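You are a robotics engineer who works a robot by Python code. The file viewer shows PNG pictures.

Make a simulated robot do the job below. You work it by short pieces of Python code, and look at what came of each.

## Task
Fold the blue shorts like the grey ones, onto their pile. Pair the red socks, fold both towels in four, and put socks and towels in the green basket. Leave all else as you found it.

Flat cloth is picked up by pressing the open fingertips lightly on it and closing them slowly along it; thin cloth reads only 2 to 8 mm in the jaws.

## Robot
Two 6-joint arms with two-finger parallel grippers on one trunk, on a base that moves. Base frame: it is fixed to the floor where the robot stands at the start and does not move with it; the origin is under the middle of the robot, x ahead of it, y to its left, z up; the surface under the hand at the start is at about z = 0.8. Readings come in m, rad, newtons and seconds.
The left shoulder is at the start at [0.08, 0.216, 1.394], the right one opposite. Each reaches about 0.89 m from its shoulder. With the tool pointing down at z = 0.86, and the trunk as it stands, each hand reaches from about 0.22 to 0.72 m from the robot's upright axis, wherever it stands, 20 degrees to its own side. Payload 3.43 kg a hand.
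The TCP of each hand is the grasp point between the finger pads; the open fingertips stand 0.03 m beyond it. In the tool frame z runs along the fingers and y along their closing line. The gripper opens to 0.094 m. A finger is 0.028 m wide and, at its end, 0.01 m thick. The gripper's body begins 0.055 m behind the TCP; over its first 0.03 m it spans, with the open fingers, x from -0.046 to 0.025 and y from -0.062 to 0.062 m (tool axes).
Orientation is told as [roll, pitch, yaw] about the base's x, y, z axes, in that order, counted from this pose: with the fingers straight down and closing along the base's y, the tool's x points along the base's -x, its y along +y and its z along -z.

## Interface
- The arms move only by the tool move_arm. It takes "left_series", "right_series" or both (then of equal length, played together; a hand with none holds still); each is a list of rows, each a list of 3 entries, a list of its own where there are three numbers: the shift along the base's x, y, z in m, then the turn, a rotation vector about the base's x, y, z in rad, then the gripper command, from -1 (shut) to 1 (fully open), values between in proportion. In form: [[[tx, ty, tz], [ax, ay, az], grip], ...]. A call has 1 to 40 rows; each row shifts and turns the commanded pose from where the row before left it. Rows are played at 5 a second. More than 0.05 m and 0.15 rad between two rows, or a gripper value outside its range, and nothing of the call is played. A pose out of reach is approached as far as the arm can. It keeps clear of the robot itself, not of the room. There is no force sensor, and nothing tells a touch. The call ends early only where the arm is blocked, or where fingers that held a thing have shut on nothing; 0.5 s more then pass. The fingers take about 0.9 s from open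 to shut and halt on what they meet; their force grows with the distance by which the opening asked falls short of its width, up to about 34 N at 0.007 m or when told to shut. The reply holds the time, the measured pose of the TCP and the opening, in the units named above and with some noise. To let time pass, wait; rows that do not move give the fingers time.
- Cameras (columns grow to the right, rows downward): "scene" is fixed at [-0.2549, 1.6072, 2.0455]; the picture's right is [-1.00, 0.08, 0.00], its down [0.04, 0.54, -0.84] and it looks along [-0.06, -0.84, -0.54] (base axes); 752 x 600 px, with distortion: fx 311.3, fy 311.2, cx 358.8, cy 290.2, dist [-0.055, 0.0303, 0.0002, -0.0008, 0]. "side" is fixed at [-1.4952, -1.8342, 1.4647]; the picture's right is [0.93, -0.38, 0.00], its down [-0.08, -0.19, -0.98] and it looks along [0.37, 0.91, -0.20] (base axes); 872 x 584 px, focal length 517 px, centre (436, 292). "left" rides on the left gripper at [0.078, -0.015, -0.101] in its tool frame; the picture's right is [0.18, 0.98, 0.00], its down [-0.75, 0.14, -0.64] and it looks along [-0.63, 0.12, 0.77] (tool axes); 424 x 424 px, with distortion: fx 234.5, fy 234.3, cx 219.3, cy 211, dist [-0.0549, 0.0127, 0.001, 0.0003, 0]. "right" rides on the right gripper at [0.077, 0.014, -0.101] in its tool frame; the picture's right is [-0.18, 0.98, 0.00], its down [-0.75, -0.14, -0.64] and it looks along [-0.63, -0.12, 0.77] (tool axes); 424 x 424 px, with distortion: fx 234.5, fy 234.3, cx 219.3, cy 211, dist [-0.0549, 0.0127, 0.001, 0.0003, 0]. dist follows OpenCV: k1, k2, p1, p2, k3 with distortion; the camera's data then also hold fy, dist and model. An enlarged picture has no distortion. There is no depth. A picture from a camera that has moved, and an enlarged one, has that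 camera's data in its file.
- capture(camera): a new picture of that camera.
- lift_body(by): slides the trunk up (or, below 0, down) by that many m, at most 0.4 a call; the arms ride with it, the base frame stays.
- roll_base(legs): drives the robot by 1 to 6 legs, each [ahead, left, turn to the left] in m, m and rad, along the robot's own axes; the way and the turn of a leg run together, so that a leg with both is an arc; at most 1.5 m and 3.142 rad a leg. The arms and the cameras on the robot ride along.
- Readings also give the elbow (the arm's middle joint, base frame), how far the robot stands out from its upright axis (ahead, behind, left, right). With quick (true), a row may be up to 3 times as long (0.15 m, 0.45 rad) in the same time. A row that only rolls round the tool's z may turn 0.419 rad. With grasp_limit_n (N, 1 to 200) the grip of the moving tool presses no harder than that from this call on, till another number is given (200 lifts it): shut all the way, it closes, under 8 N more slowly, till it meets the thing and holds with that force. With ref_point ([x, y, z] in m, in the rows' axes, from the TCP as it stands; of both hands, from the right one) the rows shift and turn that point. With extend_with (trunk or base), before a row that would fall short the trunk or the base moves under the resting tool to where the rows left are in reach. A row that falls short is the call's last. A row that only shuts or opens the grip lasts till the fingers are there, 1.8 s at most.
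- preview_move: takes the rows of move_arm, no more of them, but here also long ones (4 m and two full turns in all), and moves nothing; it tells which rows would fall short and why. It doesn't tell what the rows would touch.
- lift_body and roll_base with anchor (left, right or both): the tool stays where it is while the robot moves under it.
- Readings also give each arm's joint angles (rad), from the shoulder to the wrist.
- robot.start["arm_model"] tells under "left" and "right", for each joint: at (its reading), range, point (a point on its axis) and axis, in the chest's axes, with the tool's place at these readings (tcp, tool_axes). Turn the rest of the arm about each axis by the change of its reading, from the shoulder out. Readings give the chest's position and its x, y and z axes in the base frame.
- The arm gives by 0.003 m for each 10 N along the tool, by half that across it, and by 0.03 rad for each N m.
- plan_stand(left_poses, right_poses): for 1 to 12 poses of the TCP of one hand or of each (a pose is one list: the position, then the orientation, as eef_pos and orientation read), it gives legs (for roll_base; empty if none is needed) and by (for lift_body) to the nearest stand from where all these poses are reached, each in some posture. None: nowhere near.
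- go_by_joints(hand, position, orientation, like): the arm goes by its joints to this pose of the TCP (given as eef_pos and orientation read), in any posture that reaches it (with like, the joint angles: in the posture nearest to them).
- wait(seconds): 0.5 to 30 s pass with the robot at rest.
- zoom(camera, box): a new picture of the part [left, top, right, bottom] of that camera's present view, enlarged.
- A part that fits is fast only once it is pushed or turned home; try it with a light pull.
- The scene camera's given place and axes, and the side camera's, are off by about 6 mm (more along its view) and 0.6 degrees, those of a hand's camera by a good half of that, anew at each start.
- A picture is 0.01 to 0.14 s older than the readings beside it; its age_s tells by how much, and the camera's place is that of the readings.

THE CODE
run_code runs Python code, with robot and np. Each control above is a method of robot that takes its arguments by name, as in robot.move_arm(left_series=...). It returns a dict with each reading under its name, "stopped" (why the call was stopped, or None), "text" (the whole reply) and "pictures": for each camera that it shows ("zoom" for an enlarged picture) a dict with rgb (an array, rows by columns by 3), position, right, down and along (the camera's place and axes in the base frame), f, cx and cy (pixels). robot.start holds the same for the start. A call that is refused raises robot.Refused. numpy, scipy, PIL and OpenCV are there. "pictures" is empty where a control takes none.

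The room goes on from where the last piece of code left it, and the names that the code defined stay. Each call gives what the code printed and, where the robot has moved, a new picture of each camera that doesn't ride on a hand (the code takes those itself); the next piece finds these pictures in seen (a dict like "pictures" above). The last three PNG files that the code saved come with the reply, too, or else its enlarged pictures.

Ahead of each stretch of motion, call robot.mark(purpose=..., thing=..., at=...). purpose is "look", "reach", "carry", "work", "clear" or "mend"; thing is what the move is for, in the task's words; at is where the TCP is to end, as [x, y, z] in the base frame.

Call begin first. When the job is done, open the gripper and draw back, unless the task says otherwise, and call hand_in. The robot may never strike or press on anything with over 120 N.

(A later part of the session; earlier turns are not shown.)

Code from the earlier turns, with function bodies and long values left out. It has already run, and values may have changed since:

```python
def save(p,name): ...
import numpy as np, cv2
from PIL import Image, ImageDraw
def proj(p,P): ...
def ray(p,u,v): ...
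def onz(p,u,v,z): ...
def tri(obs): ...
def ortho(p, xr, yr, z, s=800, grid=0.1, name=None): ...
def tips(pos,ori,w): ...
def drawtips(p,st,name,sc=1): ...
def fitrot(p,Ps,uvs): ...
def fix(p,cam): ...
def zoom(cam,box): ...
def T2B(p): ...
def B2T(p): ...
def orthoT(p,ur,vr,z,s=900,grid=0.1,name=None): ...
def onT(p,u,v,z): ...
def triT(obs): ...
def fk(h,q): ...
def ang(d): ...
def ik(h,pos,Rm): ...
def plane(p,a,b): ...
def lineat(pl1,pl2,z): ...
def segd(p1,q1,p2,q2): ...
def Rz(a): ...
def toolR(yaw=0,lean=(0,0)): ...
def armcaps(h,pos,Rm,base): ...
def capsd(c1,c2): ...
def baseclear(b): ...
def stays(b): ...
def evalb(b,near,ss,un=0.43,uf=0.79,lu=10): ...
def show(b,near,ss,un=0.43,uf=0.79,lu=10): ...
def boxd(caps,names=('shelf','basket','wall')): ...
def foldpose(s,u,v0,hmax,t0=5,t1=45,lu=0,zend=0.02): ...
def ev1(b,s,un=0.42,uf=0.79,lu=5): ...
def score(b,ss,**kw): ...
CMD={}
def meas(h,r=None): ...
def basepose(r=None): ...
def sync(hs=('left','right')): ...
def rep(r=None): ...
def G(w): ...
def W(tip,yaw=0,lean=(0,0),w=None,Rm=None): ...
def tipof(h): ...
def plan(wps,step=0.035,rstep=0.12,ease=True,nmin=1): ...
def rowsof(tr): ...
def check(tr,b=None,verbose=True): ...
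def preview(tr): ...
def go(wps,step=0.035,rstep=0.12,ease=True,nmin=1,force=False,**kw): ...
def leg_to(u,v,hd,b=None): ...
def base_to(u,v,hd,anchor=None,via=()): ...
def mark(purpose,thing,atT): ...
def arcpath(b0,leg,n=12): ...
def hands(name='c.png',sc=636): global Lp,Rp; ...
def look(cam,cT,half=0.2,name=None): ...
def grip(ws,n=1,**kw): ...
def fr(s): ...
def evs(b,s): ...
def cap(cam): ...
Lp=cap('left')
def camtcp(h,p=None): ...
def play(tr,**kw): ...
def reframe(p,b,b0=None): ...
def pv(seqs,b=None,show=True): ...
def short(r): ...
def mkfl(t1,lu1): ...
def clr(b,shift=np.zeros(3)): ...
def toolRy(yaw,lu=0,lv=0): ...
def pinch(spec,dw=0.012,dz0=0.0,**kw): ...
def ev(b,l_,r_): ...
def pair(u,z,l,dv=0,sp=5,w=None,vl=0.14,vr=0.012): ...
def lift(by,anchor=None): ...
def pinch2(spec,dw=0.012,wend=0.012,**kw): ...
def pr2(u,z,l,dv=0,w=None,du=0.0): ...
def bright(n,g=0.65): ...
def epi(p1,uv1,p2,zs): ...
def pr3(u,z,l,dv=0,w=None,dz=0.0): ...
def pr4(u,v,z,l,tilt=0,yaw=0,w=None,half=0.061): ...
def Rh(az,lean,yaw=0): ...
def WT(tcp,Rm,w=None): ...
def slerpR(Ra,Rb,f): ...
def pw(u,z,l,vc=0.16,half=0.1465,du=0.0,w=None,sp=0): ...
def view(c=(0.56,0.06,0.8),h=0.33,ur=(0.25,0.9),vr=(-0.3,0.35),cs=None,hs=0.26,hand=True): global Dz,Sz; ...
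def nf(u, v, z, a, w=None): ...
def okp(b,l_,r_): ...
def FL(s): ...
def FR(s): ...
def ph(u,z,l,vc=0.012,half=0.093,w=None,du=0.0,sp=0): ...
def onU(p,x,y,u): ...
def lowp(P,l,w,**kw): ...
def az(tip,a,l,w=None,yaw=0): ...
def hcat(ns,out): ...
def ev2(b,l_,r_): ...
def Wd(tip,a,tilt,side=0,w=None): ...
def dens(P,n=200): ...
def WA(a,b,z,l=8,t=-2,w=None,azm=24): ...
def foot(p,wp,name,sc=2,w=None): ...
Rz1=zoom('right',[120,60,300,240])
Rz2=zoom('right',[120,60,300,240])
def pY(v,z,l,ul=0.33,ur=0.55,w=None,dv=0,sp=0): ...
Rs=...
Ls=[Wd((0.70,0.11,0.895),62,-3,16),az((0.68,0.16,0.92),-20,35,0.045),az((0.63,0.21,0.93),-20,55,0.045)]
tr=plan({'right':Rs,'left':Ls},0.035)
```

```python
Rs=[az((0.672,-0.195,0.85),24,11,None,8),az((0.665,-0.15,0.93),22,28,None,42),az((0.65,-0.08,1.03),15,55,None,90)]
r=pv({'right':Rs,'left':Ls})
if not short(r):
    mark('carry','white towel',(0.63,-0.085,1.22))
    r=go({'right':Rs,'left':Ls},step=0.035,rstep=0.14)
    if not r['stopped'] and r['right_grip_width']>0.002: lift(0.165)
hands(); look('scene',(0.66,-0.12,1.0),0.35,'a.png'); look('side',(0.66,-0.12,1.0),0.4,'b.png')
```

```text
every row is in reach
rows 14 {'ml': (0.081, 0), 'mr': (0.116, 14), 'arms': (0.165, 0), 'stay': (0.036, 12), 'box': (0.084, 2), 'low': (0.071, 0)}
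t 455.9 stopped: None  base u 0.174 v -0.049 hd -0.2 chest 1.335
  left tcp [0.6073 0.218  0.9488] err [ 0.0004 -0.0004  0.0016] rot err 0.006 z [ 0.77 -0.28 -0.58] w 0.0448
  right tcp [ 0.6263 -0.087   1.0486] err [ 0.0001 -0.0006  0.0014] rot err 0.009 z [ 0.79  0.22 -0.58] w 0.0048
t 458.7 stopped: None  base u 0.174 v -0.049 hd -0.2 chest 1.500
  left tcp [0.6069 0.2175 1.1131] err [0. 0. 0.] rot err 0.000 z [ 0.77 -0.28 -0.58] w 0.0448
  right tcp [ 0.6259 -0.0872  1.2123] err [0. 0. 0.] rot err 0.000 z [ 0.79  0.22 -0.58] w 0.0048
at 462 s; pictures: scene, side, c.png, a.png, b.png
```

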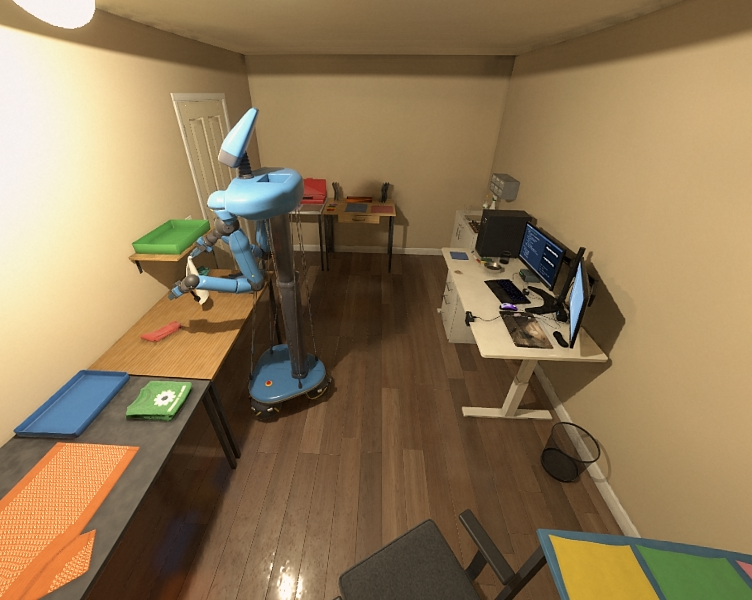

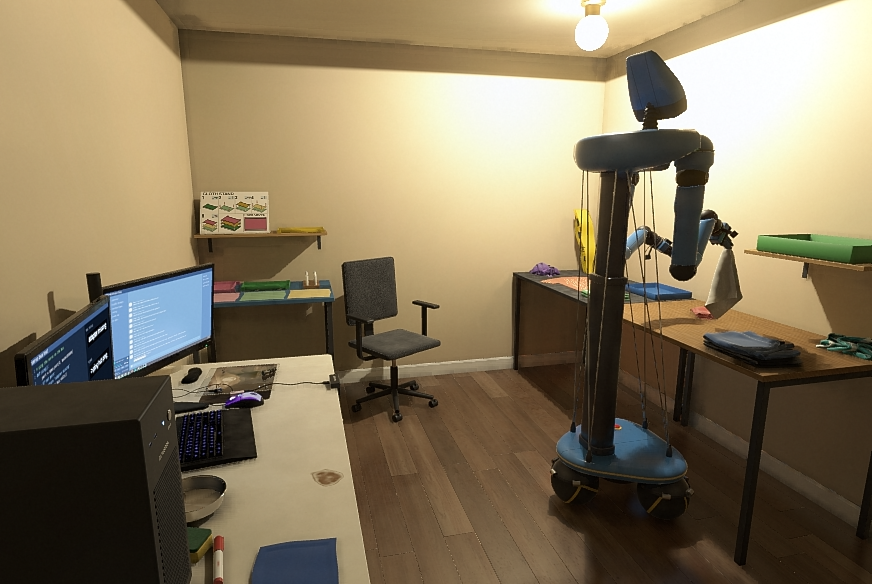

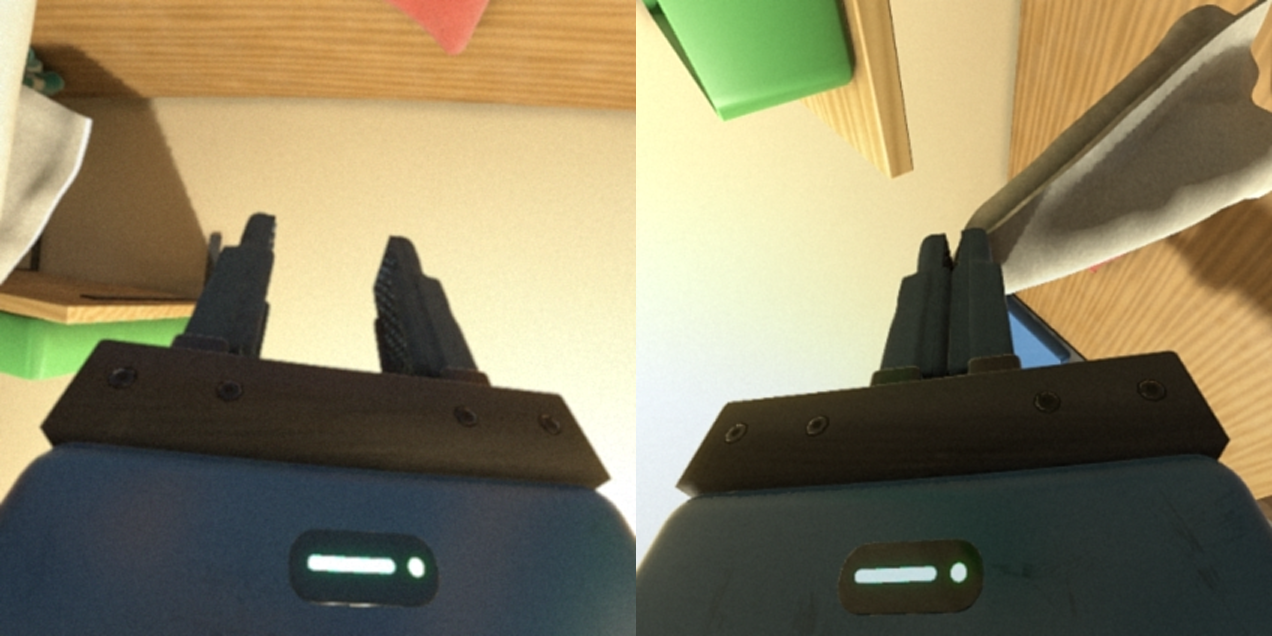

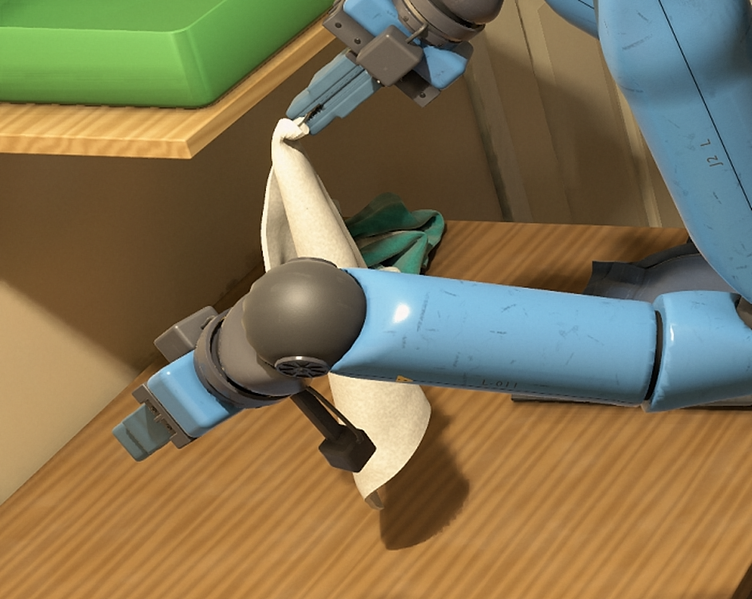

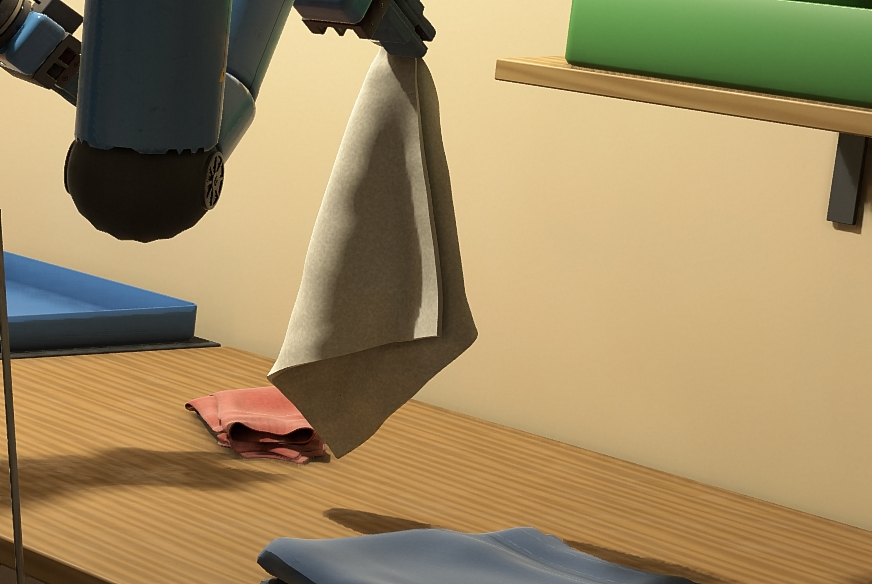

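```python
Sz=look('scene',(0.66,-0.12,1.0),0.35); Dz=look('side',(0.66,-0.12,1.0),0.4)
tp=tipof(*meas('right')) if False else meas('right')[0]+0.03*meas('right')[1][:,2]
B_,e=triT([(Lp,60,80),(Dz,478,335)]); print('B',B_,e,np.linalg.norm(B_-tp))
C_,e=triT([(Sz,381,509),(Dz,338,458)]); print('C',C_,e,np.linalg.norm(C_-tp))
for q in [(1215,8),(1235,14),(1265,3)]:
    print(q,triT([(Rp,(q[0]-636)/1.5,q[1]/1.5),(Dz,440,336)]),triT([(Rp,(q[0]-636)/1.5,q[1]/1.5),(Dz,478,335)]))
print(tp)
look('scene',tp,0.07,'a.png'); look('side',tp,0.1,'b.png'); bright('b.png',0.6)
Rz2=zoom('right',[180,0,424,244]); Image.fromarray(cv2.resize(Rz2['rgb'],(848,848),interpolation=cv2.INTER_CUBIC)).save('c.png')
```

```text
B [ 0.7534 -0.0794  0.9648] [0.0141 0.0141] 0.2525542803228143
C [ 0.6624 -0.0367  0.8416] [0.0016 0.0016] 0.3563625897435716
(1215, 8) (array([ 0.679 , -0.1264,  0.9659]), array([0.0121, 0.0121])) (array([ 0.6892, -0.1348,  0.9665]), array([0.001, 0.001]))
(1235, 14) (array([ 0.67  , -0.1285,  0.966 ]), array([0.0071, 0.0071])) (array([ 0.6796, -0.1372,  0.9673]), array([0.006, 0.006]))
(1265, 3) (array([ 0.6578, -0.1373,  0.9683]), array([0.0047, 0.0047])) (array([ 0.6672, -0.1461,  0.9699]), array([0.0083, 0.0083]))
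[ 0.6496 -0.0807  1.195 ]
at 465 s; pictures: a.png, b.png, c.png
```

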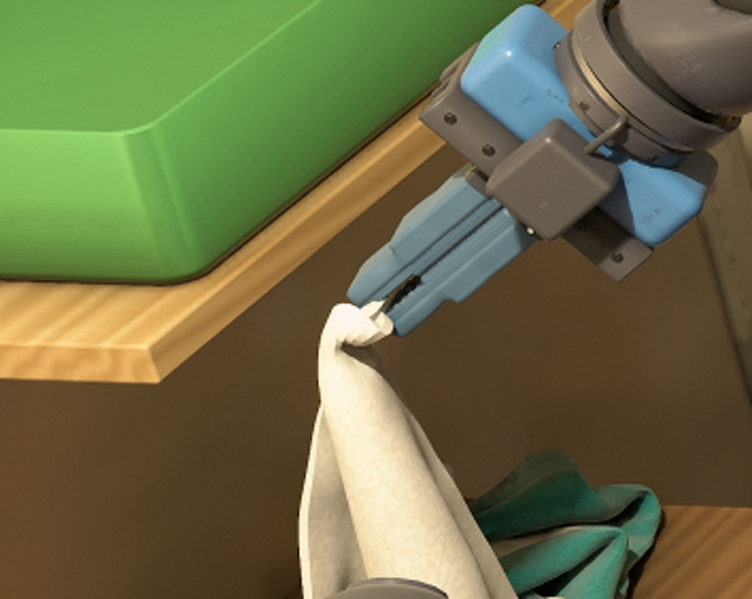

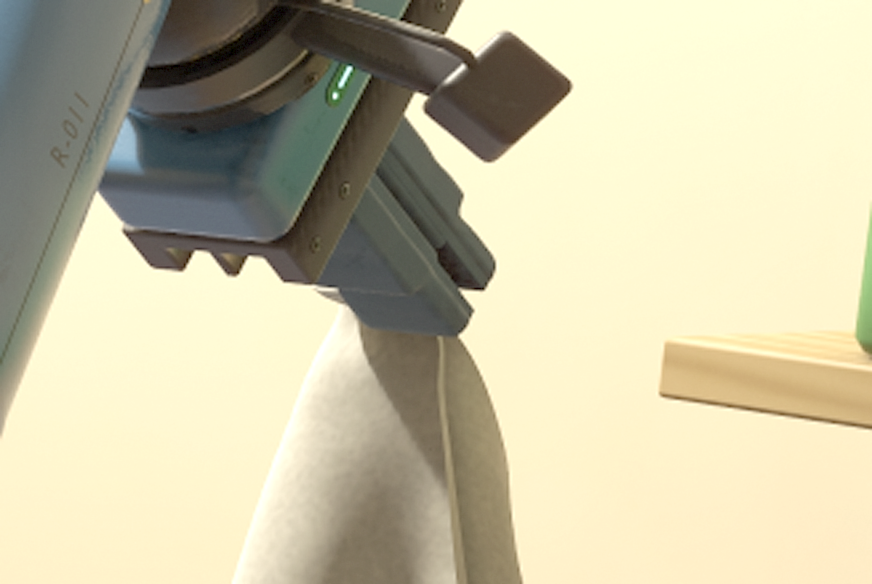

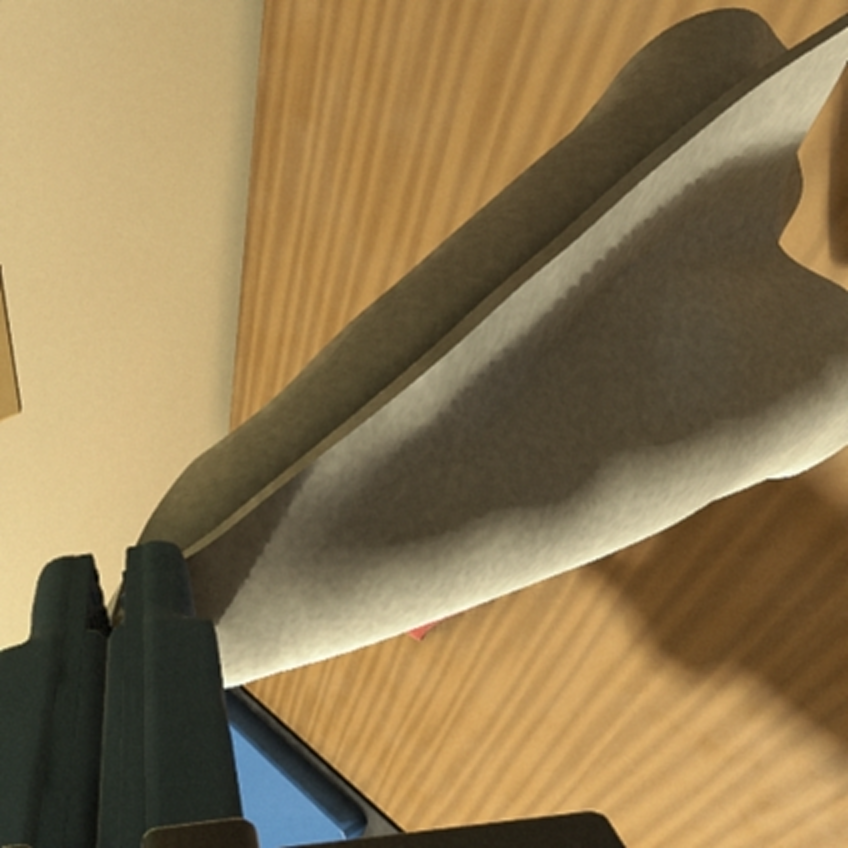

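```python
def raysph(p,x,y,c,R):
    a=onT(p,x,y,0.9); o=B2T(p['position']); d=(a-o)/np.linalg.norm(a-o); b=d@(o-c); D=b*b-((o-c)@(o-c)-R*R)
    return [o+d*(-b+s*np.sqrt(D)) for s in (-1,1)] if D>0 else None
hold=np.array([0.647,-0.064,1.195])
print(raysph(Lp,60,80,hold,0.25))
res=[]
v0=0.10
path=[(v0-0.01,1.08,35),(v0+0.08,1.01,22),(v0+0.19,0.90,12),(v0+0.10,0.92,35),(v0+0.03,0.835,60),(v0-0.03,0.85,62)]
for hd in (40,47,55,62,70):
  for ub in (0.06,0.10,0.15):
    for vb in (-0.33,-0.28,-0.23,-0.18):
      for ch in (1.5,1.46,1.42):
        b=(ub,vb,np.radians(hd),ch); sc=9
        for v,z,l in path:
            l_,r_=pY(v,z,l); e=ev2(b,l_,r_)
            if not isinstance(e,dict): sc=-9;break
            sc=min(sc,min(e['m'])/3,e['arms'],e['stay'][0]-0.03,e['stay'][1])
        res.append((round(sc,3),hd,ub,vb,ch))
res.sort(reverse=True); print(res[:15])
```

```text
[array([0.5769, 0.1373, 1.0644]), array([ 0.7638, -0.0876,  0.9752])]
[(0.01, 70, 0.1, -0.33, 1.42), (0.0, 70, 0.15, -0.33, 1.42), (-0.01, 62, 0.1, -0.23, 1.5), (-0.011, 70, 0.15, -0.28, 1.5), (-0.017, 70, 0.1, -0.28, 1.42), (-0.017, 62, 0.06, -0.28, 1.42), (-0.021, 55, 0.15, -0.23, 1.5), (-0.023, 70, 0.15, -0.28, 1.42), (-0.023, 70, 0.06, -0.23, 1.46), (-0.023, 55, 0.1, -0.18, 1.5), (-0.027, 70, 0.06, -0.28, 1.42), (-0.027, 62, 0.1, -0.28, 1.42), (-0.028, 62, 0.15, -0.23, 1.5), (-0.029, 62, 0.15, -0.23, 1.46), (-0.03, 62, 0.1, -0.18, 1.5)]
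at 465 s; pictures: none, as the robot has not moved
```

```python
def showpath(b,path,**kw):
    for v,z,l in path:
        l_,r_=pY(v,z,l,**kw); print((round(v,2),z,l),ev2(b,l_,r_))
showpath((0.10,-0.26,np.radians(55),1.46),path)
path2=[(v0-0.01,1.08,40),(v0+0.07,1.02,30),(v0+0.16,0.93,25),(v0+0.10,0.92,40),(v0+0.03,0.835,58),(v0-0.02,0.85,58)]
res=[]
for hd in (40,47,55,62,70):
  for ub in (0.03,0.06,0.10,0.15):
    for vb in (-0.33,-0.28,-0.23,-0.18):
      for ch in (1.5,1.46,1.42):
        b=(ub,vb,np.radians(hd),ch); sc=9
        for v,z,l in path2:
            l_,r_=pY(v,z,l); e=ev2(b,l_,r_)
            if not isinstance(e,dict): sc=-9;break
            sc=min(sc,min(e['m'])/3,e['arms'],e['stay'][0]-0.03,e['stay'][1])
        res.append((round(sc,3),hd,ub,vb,ch))
res.sort(reverse=True); print(res[:15])
```

```text
(0.09, 1.08, 35) {'m': (-0.05, 0.28), 'arms': 0.084, 'stay': (0.095, 0.083), 'box': (0.367, 0.113), 'low': (0.307, 0.168)}
(0.18, 1.01, 22) {'m': (0.13, 0.36), 'arms': 0.095, 'stay': (0.125, 0.084), 'box': (0.395, 0.198), 'low': (0.257, 0.209)}
(0.29, 0.9, 12) (0.46, -1)
(0.2, 0.92, 35) {'m': (0.51, 0.84), 'arms': 0.089, 'stay': (0.121, 0.083), 'box': (0.385, 0.188), 'low': (0.147, 0.147)}
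(0.13, 0.835, 60) {'m': (0.49, -0.08), 'arms': 0.075, 'stay': (0.068, 0.073), 'box': (0.409, 0.229), 'low': (0.016, 0.015)}
(0.07, 0.85, 62) {'m': (0.45, -0.14), 'arms': 0.055, 'stay': (0.038, 0.041), 'box': (0.406, 0.223), 'low': (0.027, 0.026)}
[(0.036, 62, 0.15, -0.33, 1.46), (0.033, 55, 0.15, -0.33, 1.46), (0.027, 62, 0.03, -0.33, 1.42), (0.026, 70, 0.1, -0.33, 1.42), (0.025, 70, 0.06, -0.33, 1.42), (0.024, 70, 0.15, -0.33, 1.46), (0.023, 70, 0.03, -0.33, 1.42), (0.023, 62, 0.06, -0.33, 1.42), (0.019, 70, 0.15, -0.33, 1.42), (0.013, 62, 0.1, -0.33, 1.42), (0.01, 62, 0.15, -0.33, 1.42), (0.01, 62, 0.1, -0.33, 1.46), (0.01, 62, 0.03, -0.28, 1.42), (0.01, 55, 0.06, -0.33, 1.42), (0.009, 62, 0.15, -0.28, 1.46)]
at 465 s; pictures: none, as the robot has not moved
```

```python
res=[]
for hd in (47,55,62,70):
  for ub in (0.03,0.10,0.15):
    for d in (0.43,0.47,0.51,0.55):
      for ch in (1.46,1.42,1.38,1.34):
        b=(ub,v0-d,np.radians(hd),ch); sc=9
        for v,z,l in [(v0-0.01,1.08,48),(v0+0.07,1.02,35),(v0+0.15,0.93,30),(v0+0.10,0.92,42),(v0+0.03,0.835,58),(v0-0.02,0.85,58)]:
            l_,r_=pY(v,z,l); e=ev2(b,l_,r_)
            if not isinstance(e,dict): sc=-9;break
            sc=min(sc,min(e['m'])/3,e['arms'],e['stay'][0]-0.03,e['stay'][1])
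        res.append((round(sc,3),hd,ub,d,ch))
res.sort(reverse=True); print(res[:15])
s=res[0]; showpath((s[2],v0-s[3],np.radians(s[1]),s[4]),path2)
```

```text
[(0.071, 70, 0.15, 0.55, 1.38), (0.063, 70, 0.15, 0.55, 1.34), (0.058, 70, 0.1, 0.55, 1.34), (0.057, 70, 0.15, 0.51, 1.46), (0.057, 62, 0.15, 0.51, 1.38), (0.057, 62, 0.1, 0.51, 1.38), (0.057, 55, 0.15, 0.47, 1.42), (0.056, 70, 0.15, 0.51, 1.42), (0.056, 62, 0.15, 0.47, 1.46), (0.056, 62, 0.1, 0.47, 1.42), (0.053, 70, 0.1, 0.51, 1.42), (0.053, 62, 0.15, 0.51, 1.42), (0.052, 70, 0.1, 0.51, 1.38), (0.05, 70, 0.1, 0.51, 1.34), (0.05, 70, 0.03, 0.51, 1.38)]
(0.09, 1.08, 40) {'m': (0.15, 0.3), 'arms': 0.109, 'stay': (0.129, 0.084), 'box': (0.366, 0.108), 'low': (0.238, 0.123)}
(0.17, 1.02, 30) {'m': (0.27, 0.43), 'arms': 0.11, 'stay': (0.175, 0.084), 'box': (0.382, 0.172), 'low': (0.255, 0.166)}
(0.26, 0.93, 25) {'m': (0.44, 0.07), 'arms': 0.112, 'stay': (0.2, 0.084), 'box': (0.422, 0.197), 'low': (0.173, 0.173)}
(0.2, 0.92, 40) {'m': (0.71, 0.7), 'arms': 0.108, 'stay': (0.16, 0.084), 'box': (0.382, 0.177), 'low': (0.139, 0.139)}
(0.13, 0.835, 58) {'m': (0.69, 0.62), 'arms': 0.102, 'stay': (0.109, 0.083), 'box': (0.406, 0.224), 'low': (0.02, 0.019)}
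(0.08, 0.85, 58) {'m': (0.86, 0.63), 'arms': 0.096, 'stay': (0.101, 0.073), 'box': (0.4, 0.214), 'low': (0.035, 0.034)}
at 465 s; pictures: none, as the robot has not moved
```

```python
for R_ in (0.23,0.24,0.25,0.26):
    P=raysph(Lp,60,80,hold,R_)[1]; print(R_,P,proj(Dz,T2B(P)),proj(Sz,T2B(P)))
b0=basepose(); lg=leg_to(0.13,-0.30,64,b=b0); print(lg)
# trace the arc
for f in np.linspace(0,1,9):
    th=lg[2]*f; 
    if th==0: d=np.zeros(2)
    else: d=np.array([[np.sin(th),-(1-np.cos(th))],[1-np.cos(th),np.sin(th)]])@np.array(lg[:2])/lg[2]
    p=np.array(b0[:2])+Rz(b0[2])[:2,:2]@d; b=(p[0],p[1],b0[2]+th,1.5)
    print(np.round(b,3),round(baseclear(b),3),(p+Rz(b[2])[:2,:2]@np.array([0.476,-0.03])).round(3))
```

```text
0.23 [ 0.7421 -0.0615  0.9856] [459.5255 290.5488] [254.5065 347.8231]
0.24 [ 0.7534 -0.0751  0.9802] [483.6237 299.531 ] [251.8949 344.2521]
0.25 [ 0.7638 -0.0876  0.9752] [505.8137 307.802 ] [249.541  341.0334]
0.26 [ 0.7735 -0.0993  0.9706] [526.6893 315.5831] [247.3696 338.0644]
[-0.17918304415197275, -0.20072445401440175, 1.1202778441046775]
[ 0.174 -0.049 -0.003  1.5  ] 0.031 [ 0.65 -0.08]
[ 0.153 -0.075  0.137  1.5  ] 0.06 [ 0.629 -0.04 ]
[ 0.136 -0.104  0.277  1.5  ] 0.08 [ 0.602 -0.003]
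[ 0.124 -0.135  0.417  1.5  ] 0.079 [0.571 0.03 ]
[ 0.116 -0.168  0.557  1.5  ] 0.077 [0.536 0.058]
[ 0.112 -0.201  0.697  1.5  ] 0.072 [0.497 0.081]
[ 0.114 -0.235  0.837  1.5  ] 0.066 [0.455 0.098]
[ 0.119 -0.268  0.977  1.5  ] 0.058 [0.411 0.11 ]
[ 0.13  -0.3    1.117  1.5  ] 0.049 [0.366 0.115]
at 465 s; pictures: none, as the robot has not moved
```

```python
mark('carry','white towel',(0.36,0.10,1.21))
r=base_to(0.13,-0.30,64)
tp=meas('right')[0]+0.03*meas('right')[1][:,2]
hands(); Sz=look('scene',tp-[0,0,0.18],0.3,'a.png'); Dz=look('side',tp-[0,0,0.18],0.35,'b.png')
```

```text
t 468.6 stopped: None  base u 0.130 v -0.301 hd 66.1 chest 1.500
  left tcp [0.0626 0.2079 1.1132] err [0. 0. 0.] rot err 0.000 z [ 0.57  0.59 -0.58] w 0.0448
  right tcp [0.3487 0.1016 1.2129] err [0. 0. 0.] rot err 0.000 z [ 0.12  0.81 -0.58] w 0.0044
at 472 s; pictures: scene, side, c.png, a.png, b.png
```

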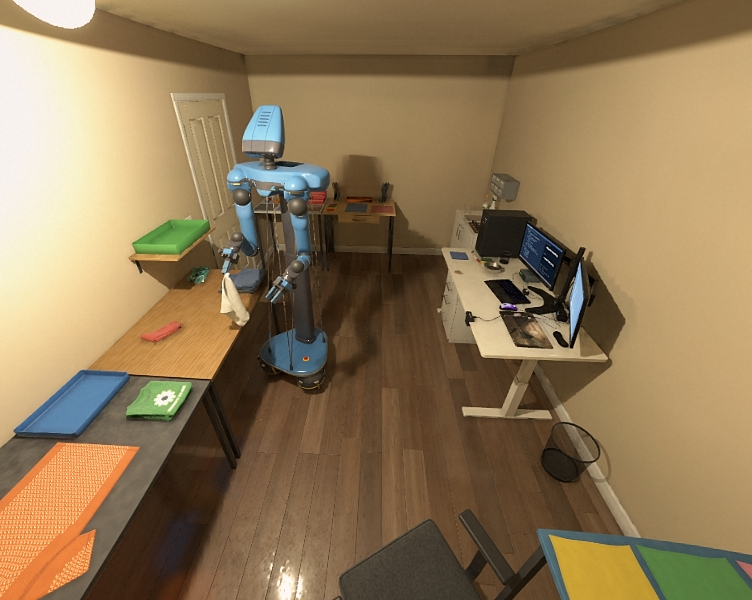

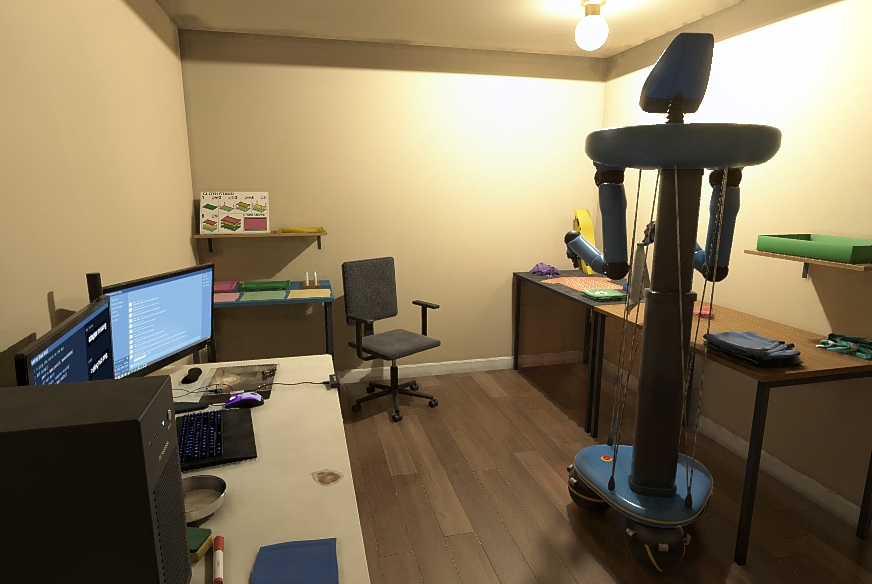

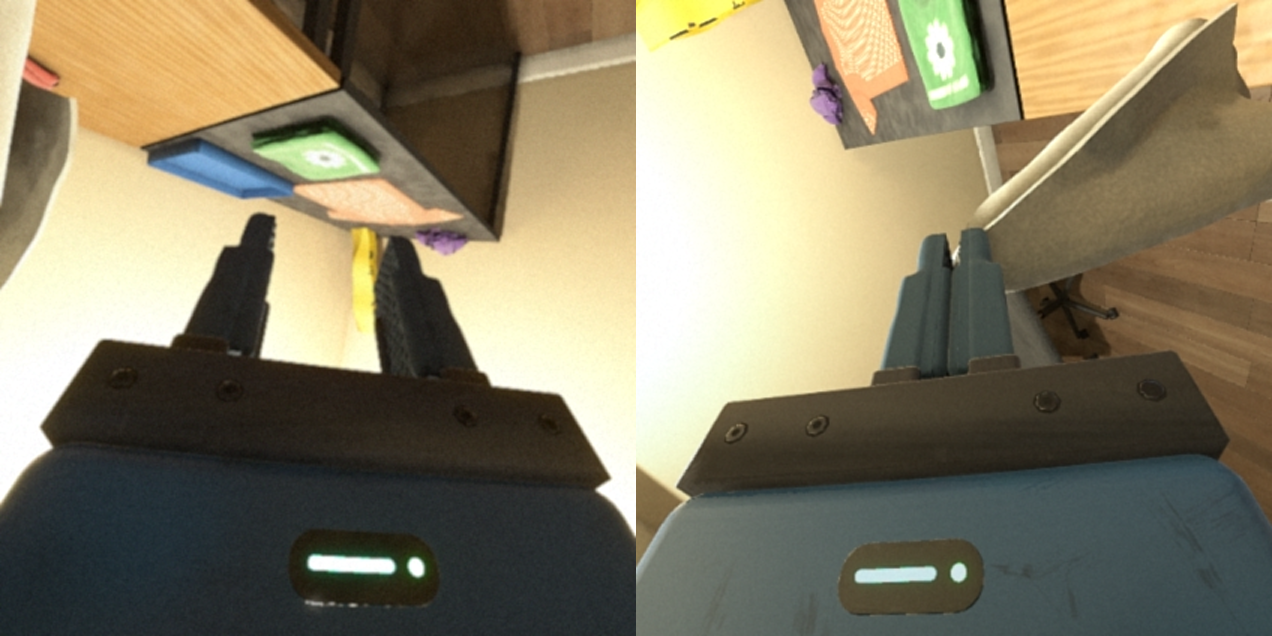

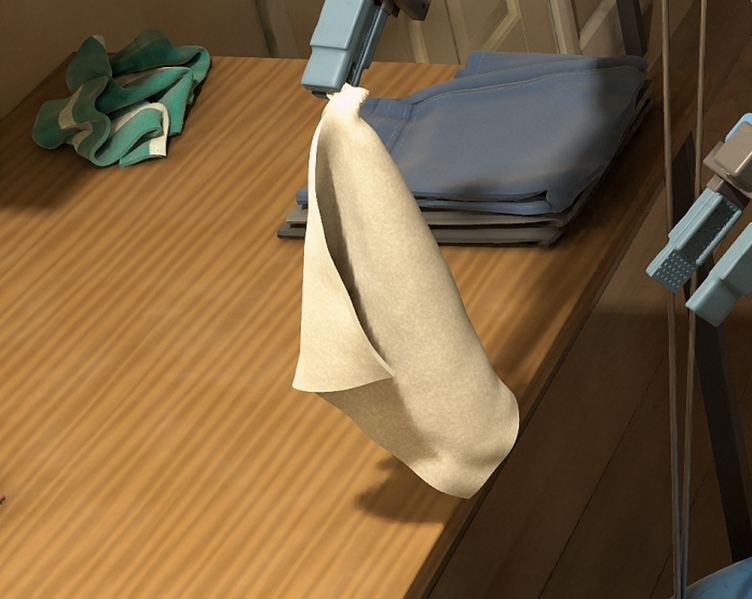

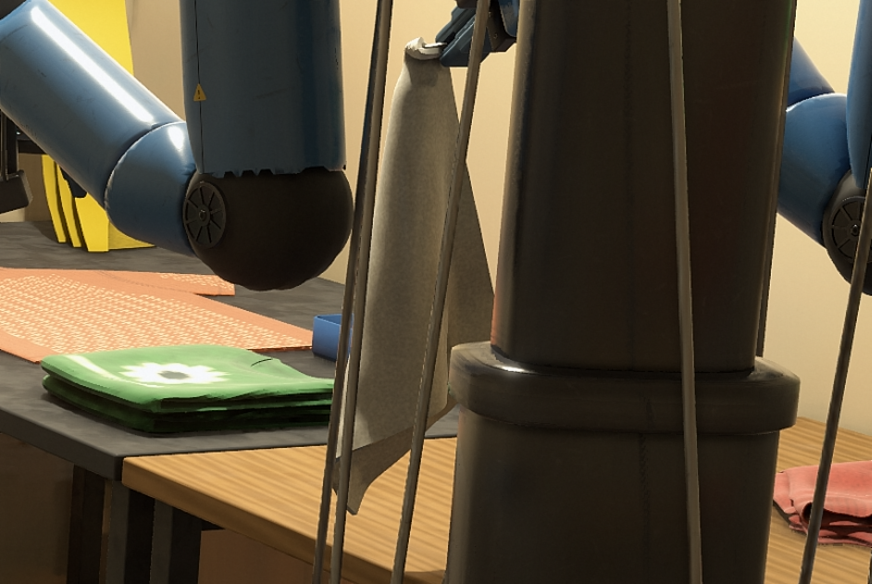

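```python
B_,e=triT([(Lp,76/1.5,98/1.5),(Sz,394,376)]); print('B',B_,e,np.linalg.norm(B_-tp),tp)
eS=dens([(394,376),(370,383),(345,388),(320,391),(300,390),(293,387)],40)
for q in [(60,96),(45,92),(30,86)]:
    res=[triT([(Lp,q[0]/1.5,q[1]/1.5),(Sz,*e)]) for e in eS]; i=int(np.argmin([r[1][0] for r in res])); print(q,i,res[i])
eS=dens([(394,376),(372,345),(355,310),(340,275),(325,235),(315,190)],40)
for q in [(74,130),(66,165),(50,200),(30,245)]:
    res=[triT([(Lp,q[0]/1.5,q[1]/1.5),(Sz,*e)]) for e in eS]; i=int(np.argmin([r[1][0] for r in res])); print(q,i,res[i])
look('scene',tp,0.06,'a.png')
```

```text
B [0.3204 0.1892 0.9912] [0.0006 0.0006] 0.21627703724717567 [0.3523 0.1259 1.1956]
(60, 96) 22 (array([0.3663, 0.1895, 0.9784]), array([0.0001, 0.0001]))
(45, 92) 33 (array([0.3922, 0.184 , 0.9716]), array([0.0001, 0.0001]))
(30, 86) 38 (array([0.4068, 0.1757, 0.967 ]), array([0.0001, 0.0001]))
(74, 130) 5 (array([0.3258, 0.1922, 1.0133]), array([0.0001, 0.0001]))
(66, 165) 12 (array([0.333 , 0.1914, 1.0406]), array([0.0004, 0.0004]))
(50, 200) 20 (array([0.3414, 0.1855, 1.0699]), array([0.0002, 0.0002]))
(30, 245) 30 (array([0.3497, 0.1777, 1.1077]), array([0.0007, 0.0007]))
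at 472 s; pictures: a.png
```

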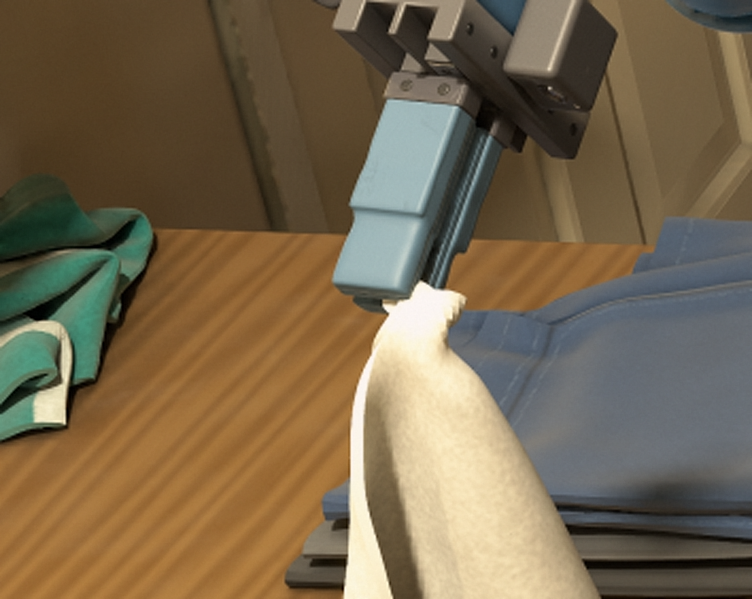

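```python
Ls=[az((0.19,0.20,1.06),22,66,0.042),az((0.285,0.19,1.018),0,76,0.04)]
r=pv({'left':Ls+[az((0.356,0.19,1.0),0,76,0.04)]})
if not short(r):
    mark('reach','white towel',(0.327,0.19,1.008))
    r=go({'left':Ls},step=0.04,rstep=0.14)
hands(); Sz=look('scene',(0.33,0.19,1.03),0.16,'a.png')
```

```text
every row is in reach
rows 8 {'ml': (0.283, 0), 'mr': (0.123, 8), 'arms': (0.167, 8), 'stay': (0.041, 0), 'box': (0.32, 0), 'low': (0.248, 8)}
t 474.9 stopped: None  base u 0.130 v -0.301 hd 66.0 chest 1.500
  left tcp [0.2556 0.1892 1.025 ] err [-0.0003 -0.0008 -0.0003] rot err 0.002 z [ 0.97  0.   -0.24] w 0.0420
  right tcp [0.3489 0.1005 1.2133] err [ 0.0002 -0.0012  0.0004] rot err 0.002 z [ 0.12  0.81 -0.58] w 0.0044
at 476 s; pictures: scene, side, c.png, a.png
```

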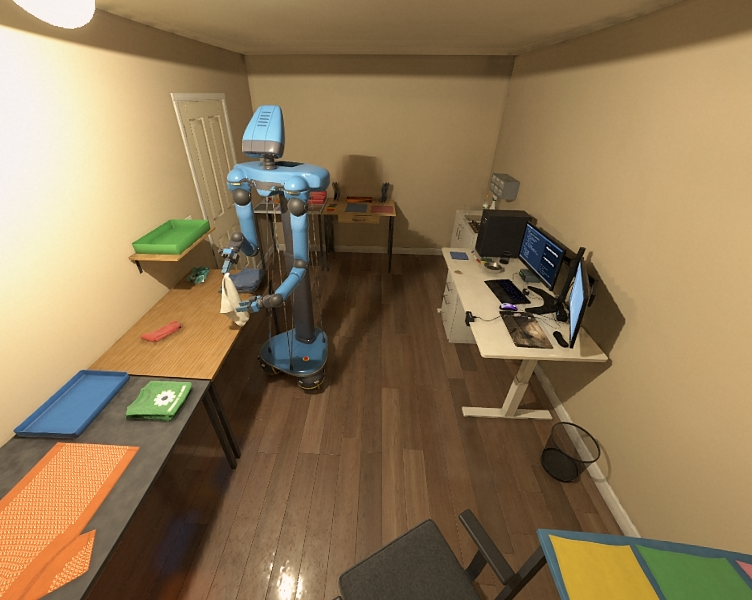

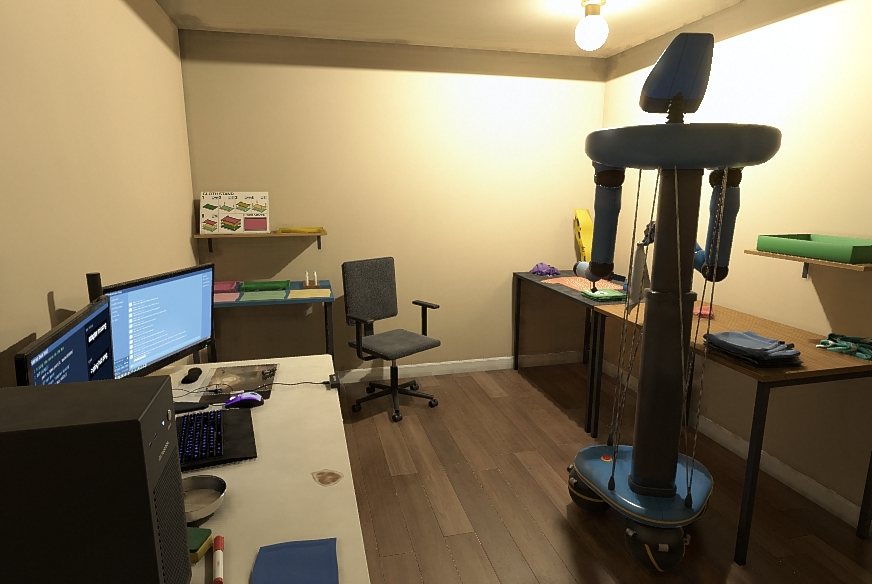

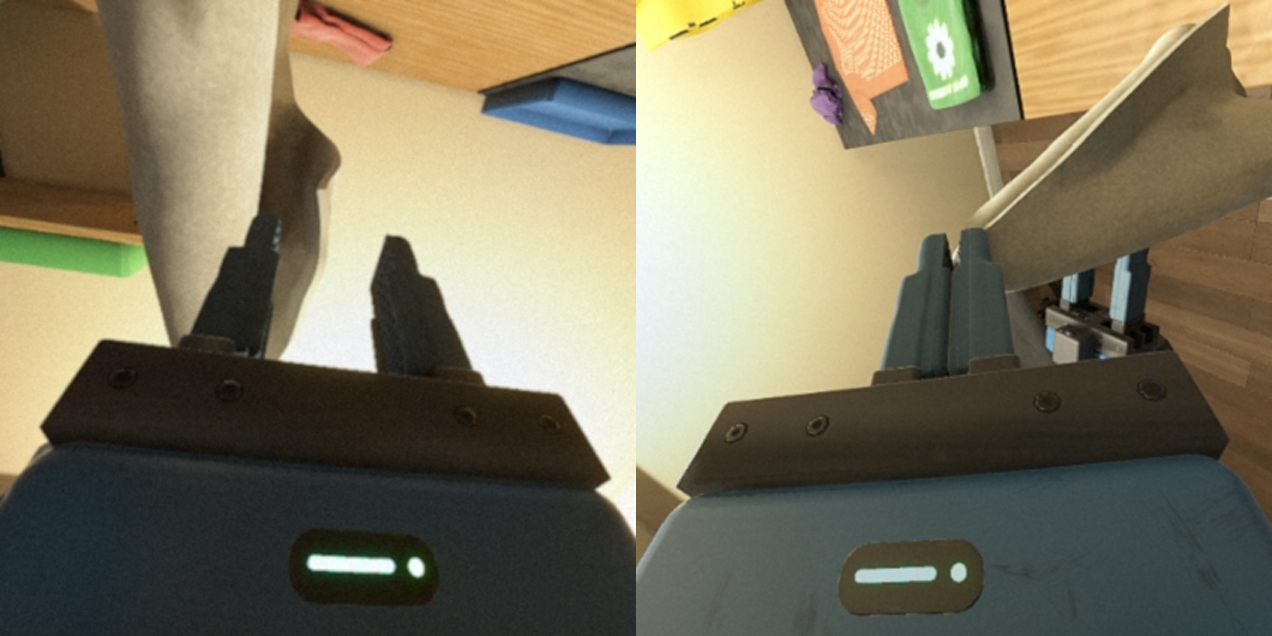

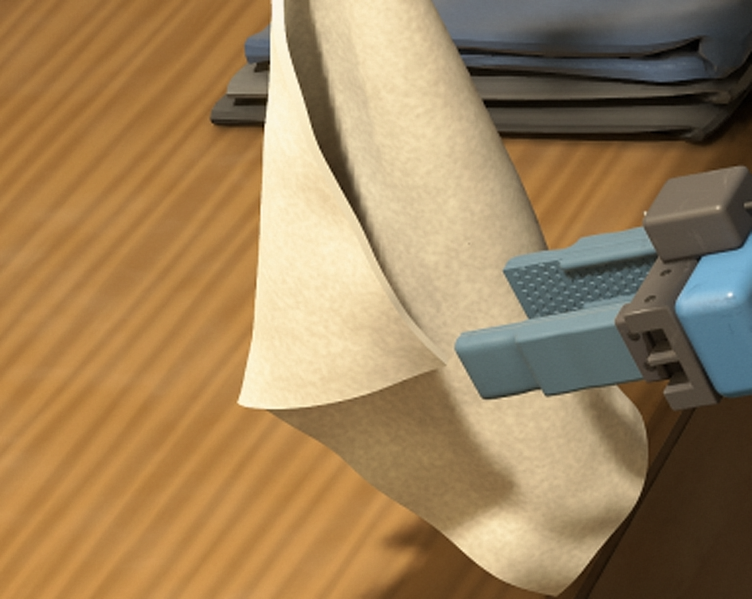

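```python
B_,e=triT([(Lp,321/1.5,190/1.5),(Sz,445,364)]); print('B',B_,e)
d=np.array([np.cos(np.radians(14)),0,-np.sin(np.radians(14))]); upv=np.array([np.sin(np.radians(14)),0,np.cos(np.radians(14))])
T_=B_+0.032*d+0.019*upv+[0,0.003,0]; print(T_)
if e[0]<0.004 and np.linalg.norm(B_-[0.32,0.189,0.991])<0.02:
    r=go({'left':[az(T_-0.03*d,0,76,0.04),az(T_,0,76,0.034)]},step=0.025)
    r=grip({'left':0.0})
hands(); Sz=look('scene',(0.33,0.19,1.03),0.16,'a.png')
```

```text
B [0.3129 0.1844 0.9927] [0.001 0.001]
[0.3485 0.1874 1.0034]
rows 4 {'ml': (0.716, 0), 'mr': (0.124, 0), 'arms': (0.136, 4), 'stay': (0.041, 0), 'box': (0.32, 0), 'low': (0.192, 4)}
t 476.9 stopped: None  base u 0.130 v -0.301 hd 66.0 chest 1.500
  left tcp [0.3191 0.1869 1.0105] err [-0.0003 -0.0005 -0.0002] rot err 0.002 z [ 0.97  0.   -0.24] w 0.0340
  right tcp [0.3489 0.1006 1.2133] err [ 0.0001 -0.0011  0.0004] rot err 0.002 z [ 0.12  0.81 -0.58] w 0.0044
t 478.2 stopped: None  base u 0.130 v -0.301 hd 66.0 chest 1.500
  left tcp [0.3192 0.1872 1.01  ] err [-0.0002 -0.0002 -0.0007] rot err 0.003 z [ 0.97  0.   -0.24] w 0.0068
  right tcp [0.349  0.1007 1.2132] err [ 0.0003 -0.001   0.0003] rot err 0.002 z [ 0.12  0.81 -0.58] w 0.0044
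at 479 s; pictures: scene, side, c.png, a.png
```

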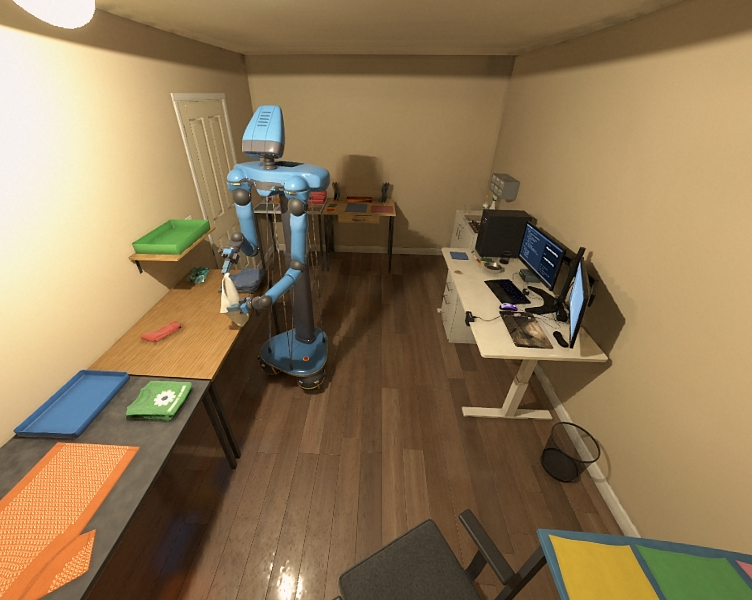

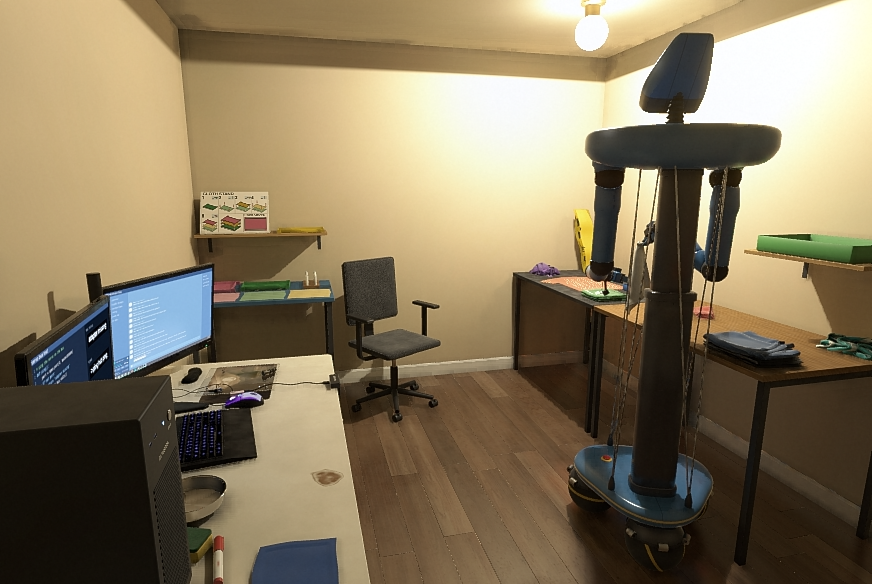

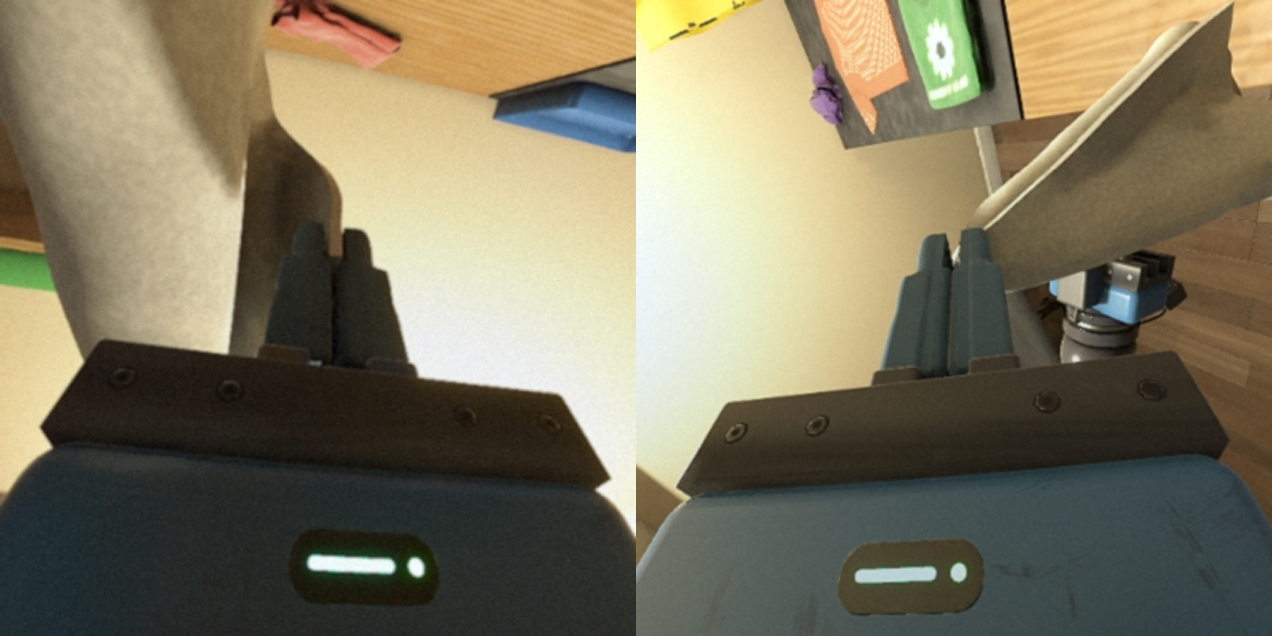

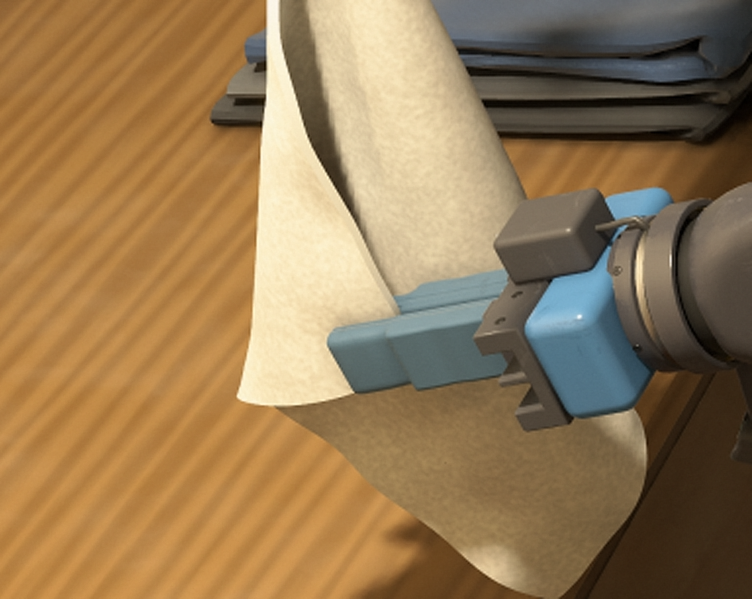

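```python
def tipc(h): return CMD[h][0]+0.03*CMD[h][1][:,2]
l0,r0=tipc('left'),tipc('right'); le,re=pY(0.20,1.17,52,0.33,0.535)
Ls=[];Rs=[]
for f in (0.33,0.66,1.0):
    a=np.radians(90*f); rel=np.array([0.205*np.sin(a),-0.06*(1-f),0.193*np.cos(a)])
    rz=r0[2]+(1.17-r0[2])*f; lu=l0[0]+(0.33-l0[0])*f; lv=l0[1]+(0.20-l0[1])*f
    lt=np.array([lu,lv,rz-rel[2]]); rt=lt+rel
    Ls.append(W(lt,Rm=slerpR(CMD['left'][1],le[1],f))); Rs.append(W(rt,Rm=slerpR(CMD['right'][1],re[1],f)))
tr=plan({'left':Ls,'right':Rs},0.03,0.12); w=check(tr)
r=pv({'left':Ls,'right':Rs})
if not short(r) and w['arms'][0]>0.03:
    mark('work','white towel',(0.33,0.176,1.188))
    r=go({'left':Ls,'right':Rs},step=0.03)
hands(); Sz=look('scene',(0.43,0.2,1.05),0.25,'a.png')
```

```text
rows 15 {'ml': (0.319, 15), 'mr': (0.124, 0), 'arms': (0.088, 15), 'stay': (0.041, 0), 'box': (0.186, 12), 'low': (0.192, 0)}
every row is in reach
rows 15 {'ml': (0.319, 15), 'mr': (0.124, 0), 'arms': (0.088, 15), 'stay': (0.041, 0), 'box': (0.186, 12), 'low': (0.192, 0)}
t 483.4 stopped: None  base u 0.130 v -0.301 hd 66.0 chest 1.500
  left tcp [0.3303 0.1756 1.1886] err [ 0.0003 -0.0008  0.0001] rot err 0.003 z [-0.    0.79 -0.62] w 0.0056
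  right tcp [0.5344 0.1753 1.1889] err [-0.0006 -0.0011  0.0004] rot err 0.007 z [ 0.01  0.79 -0.61] w 0.0044
at 485 s; pictures: scene, side, c.png, a.png
```

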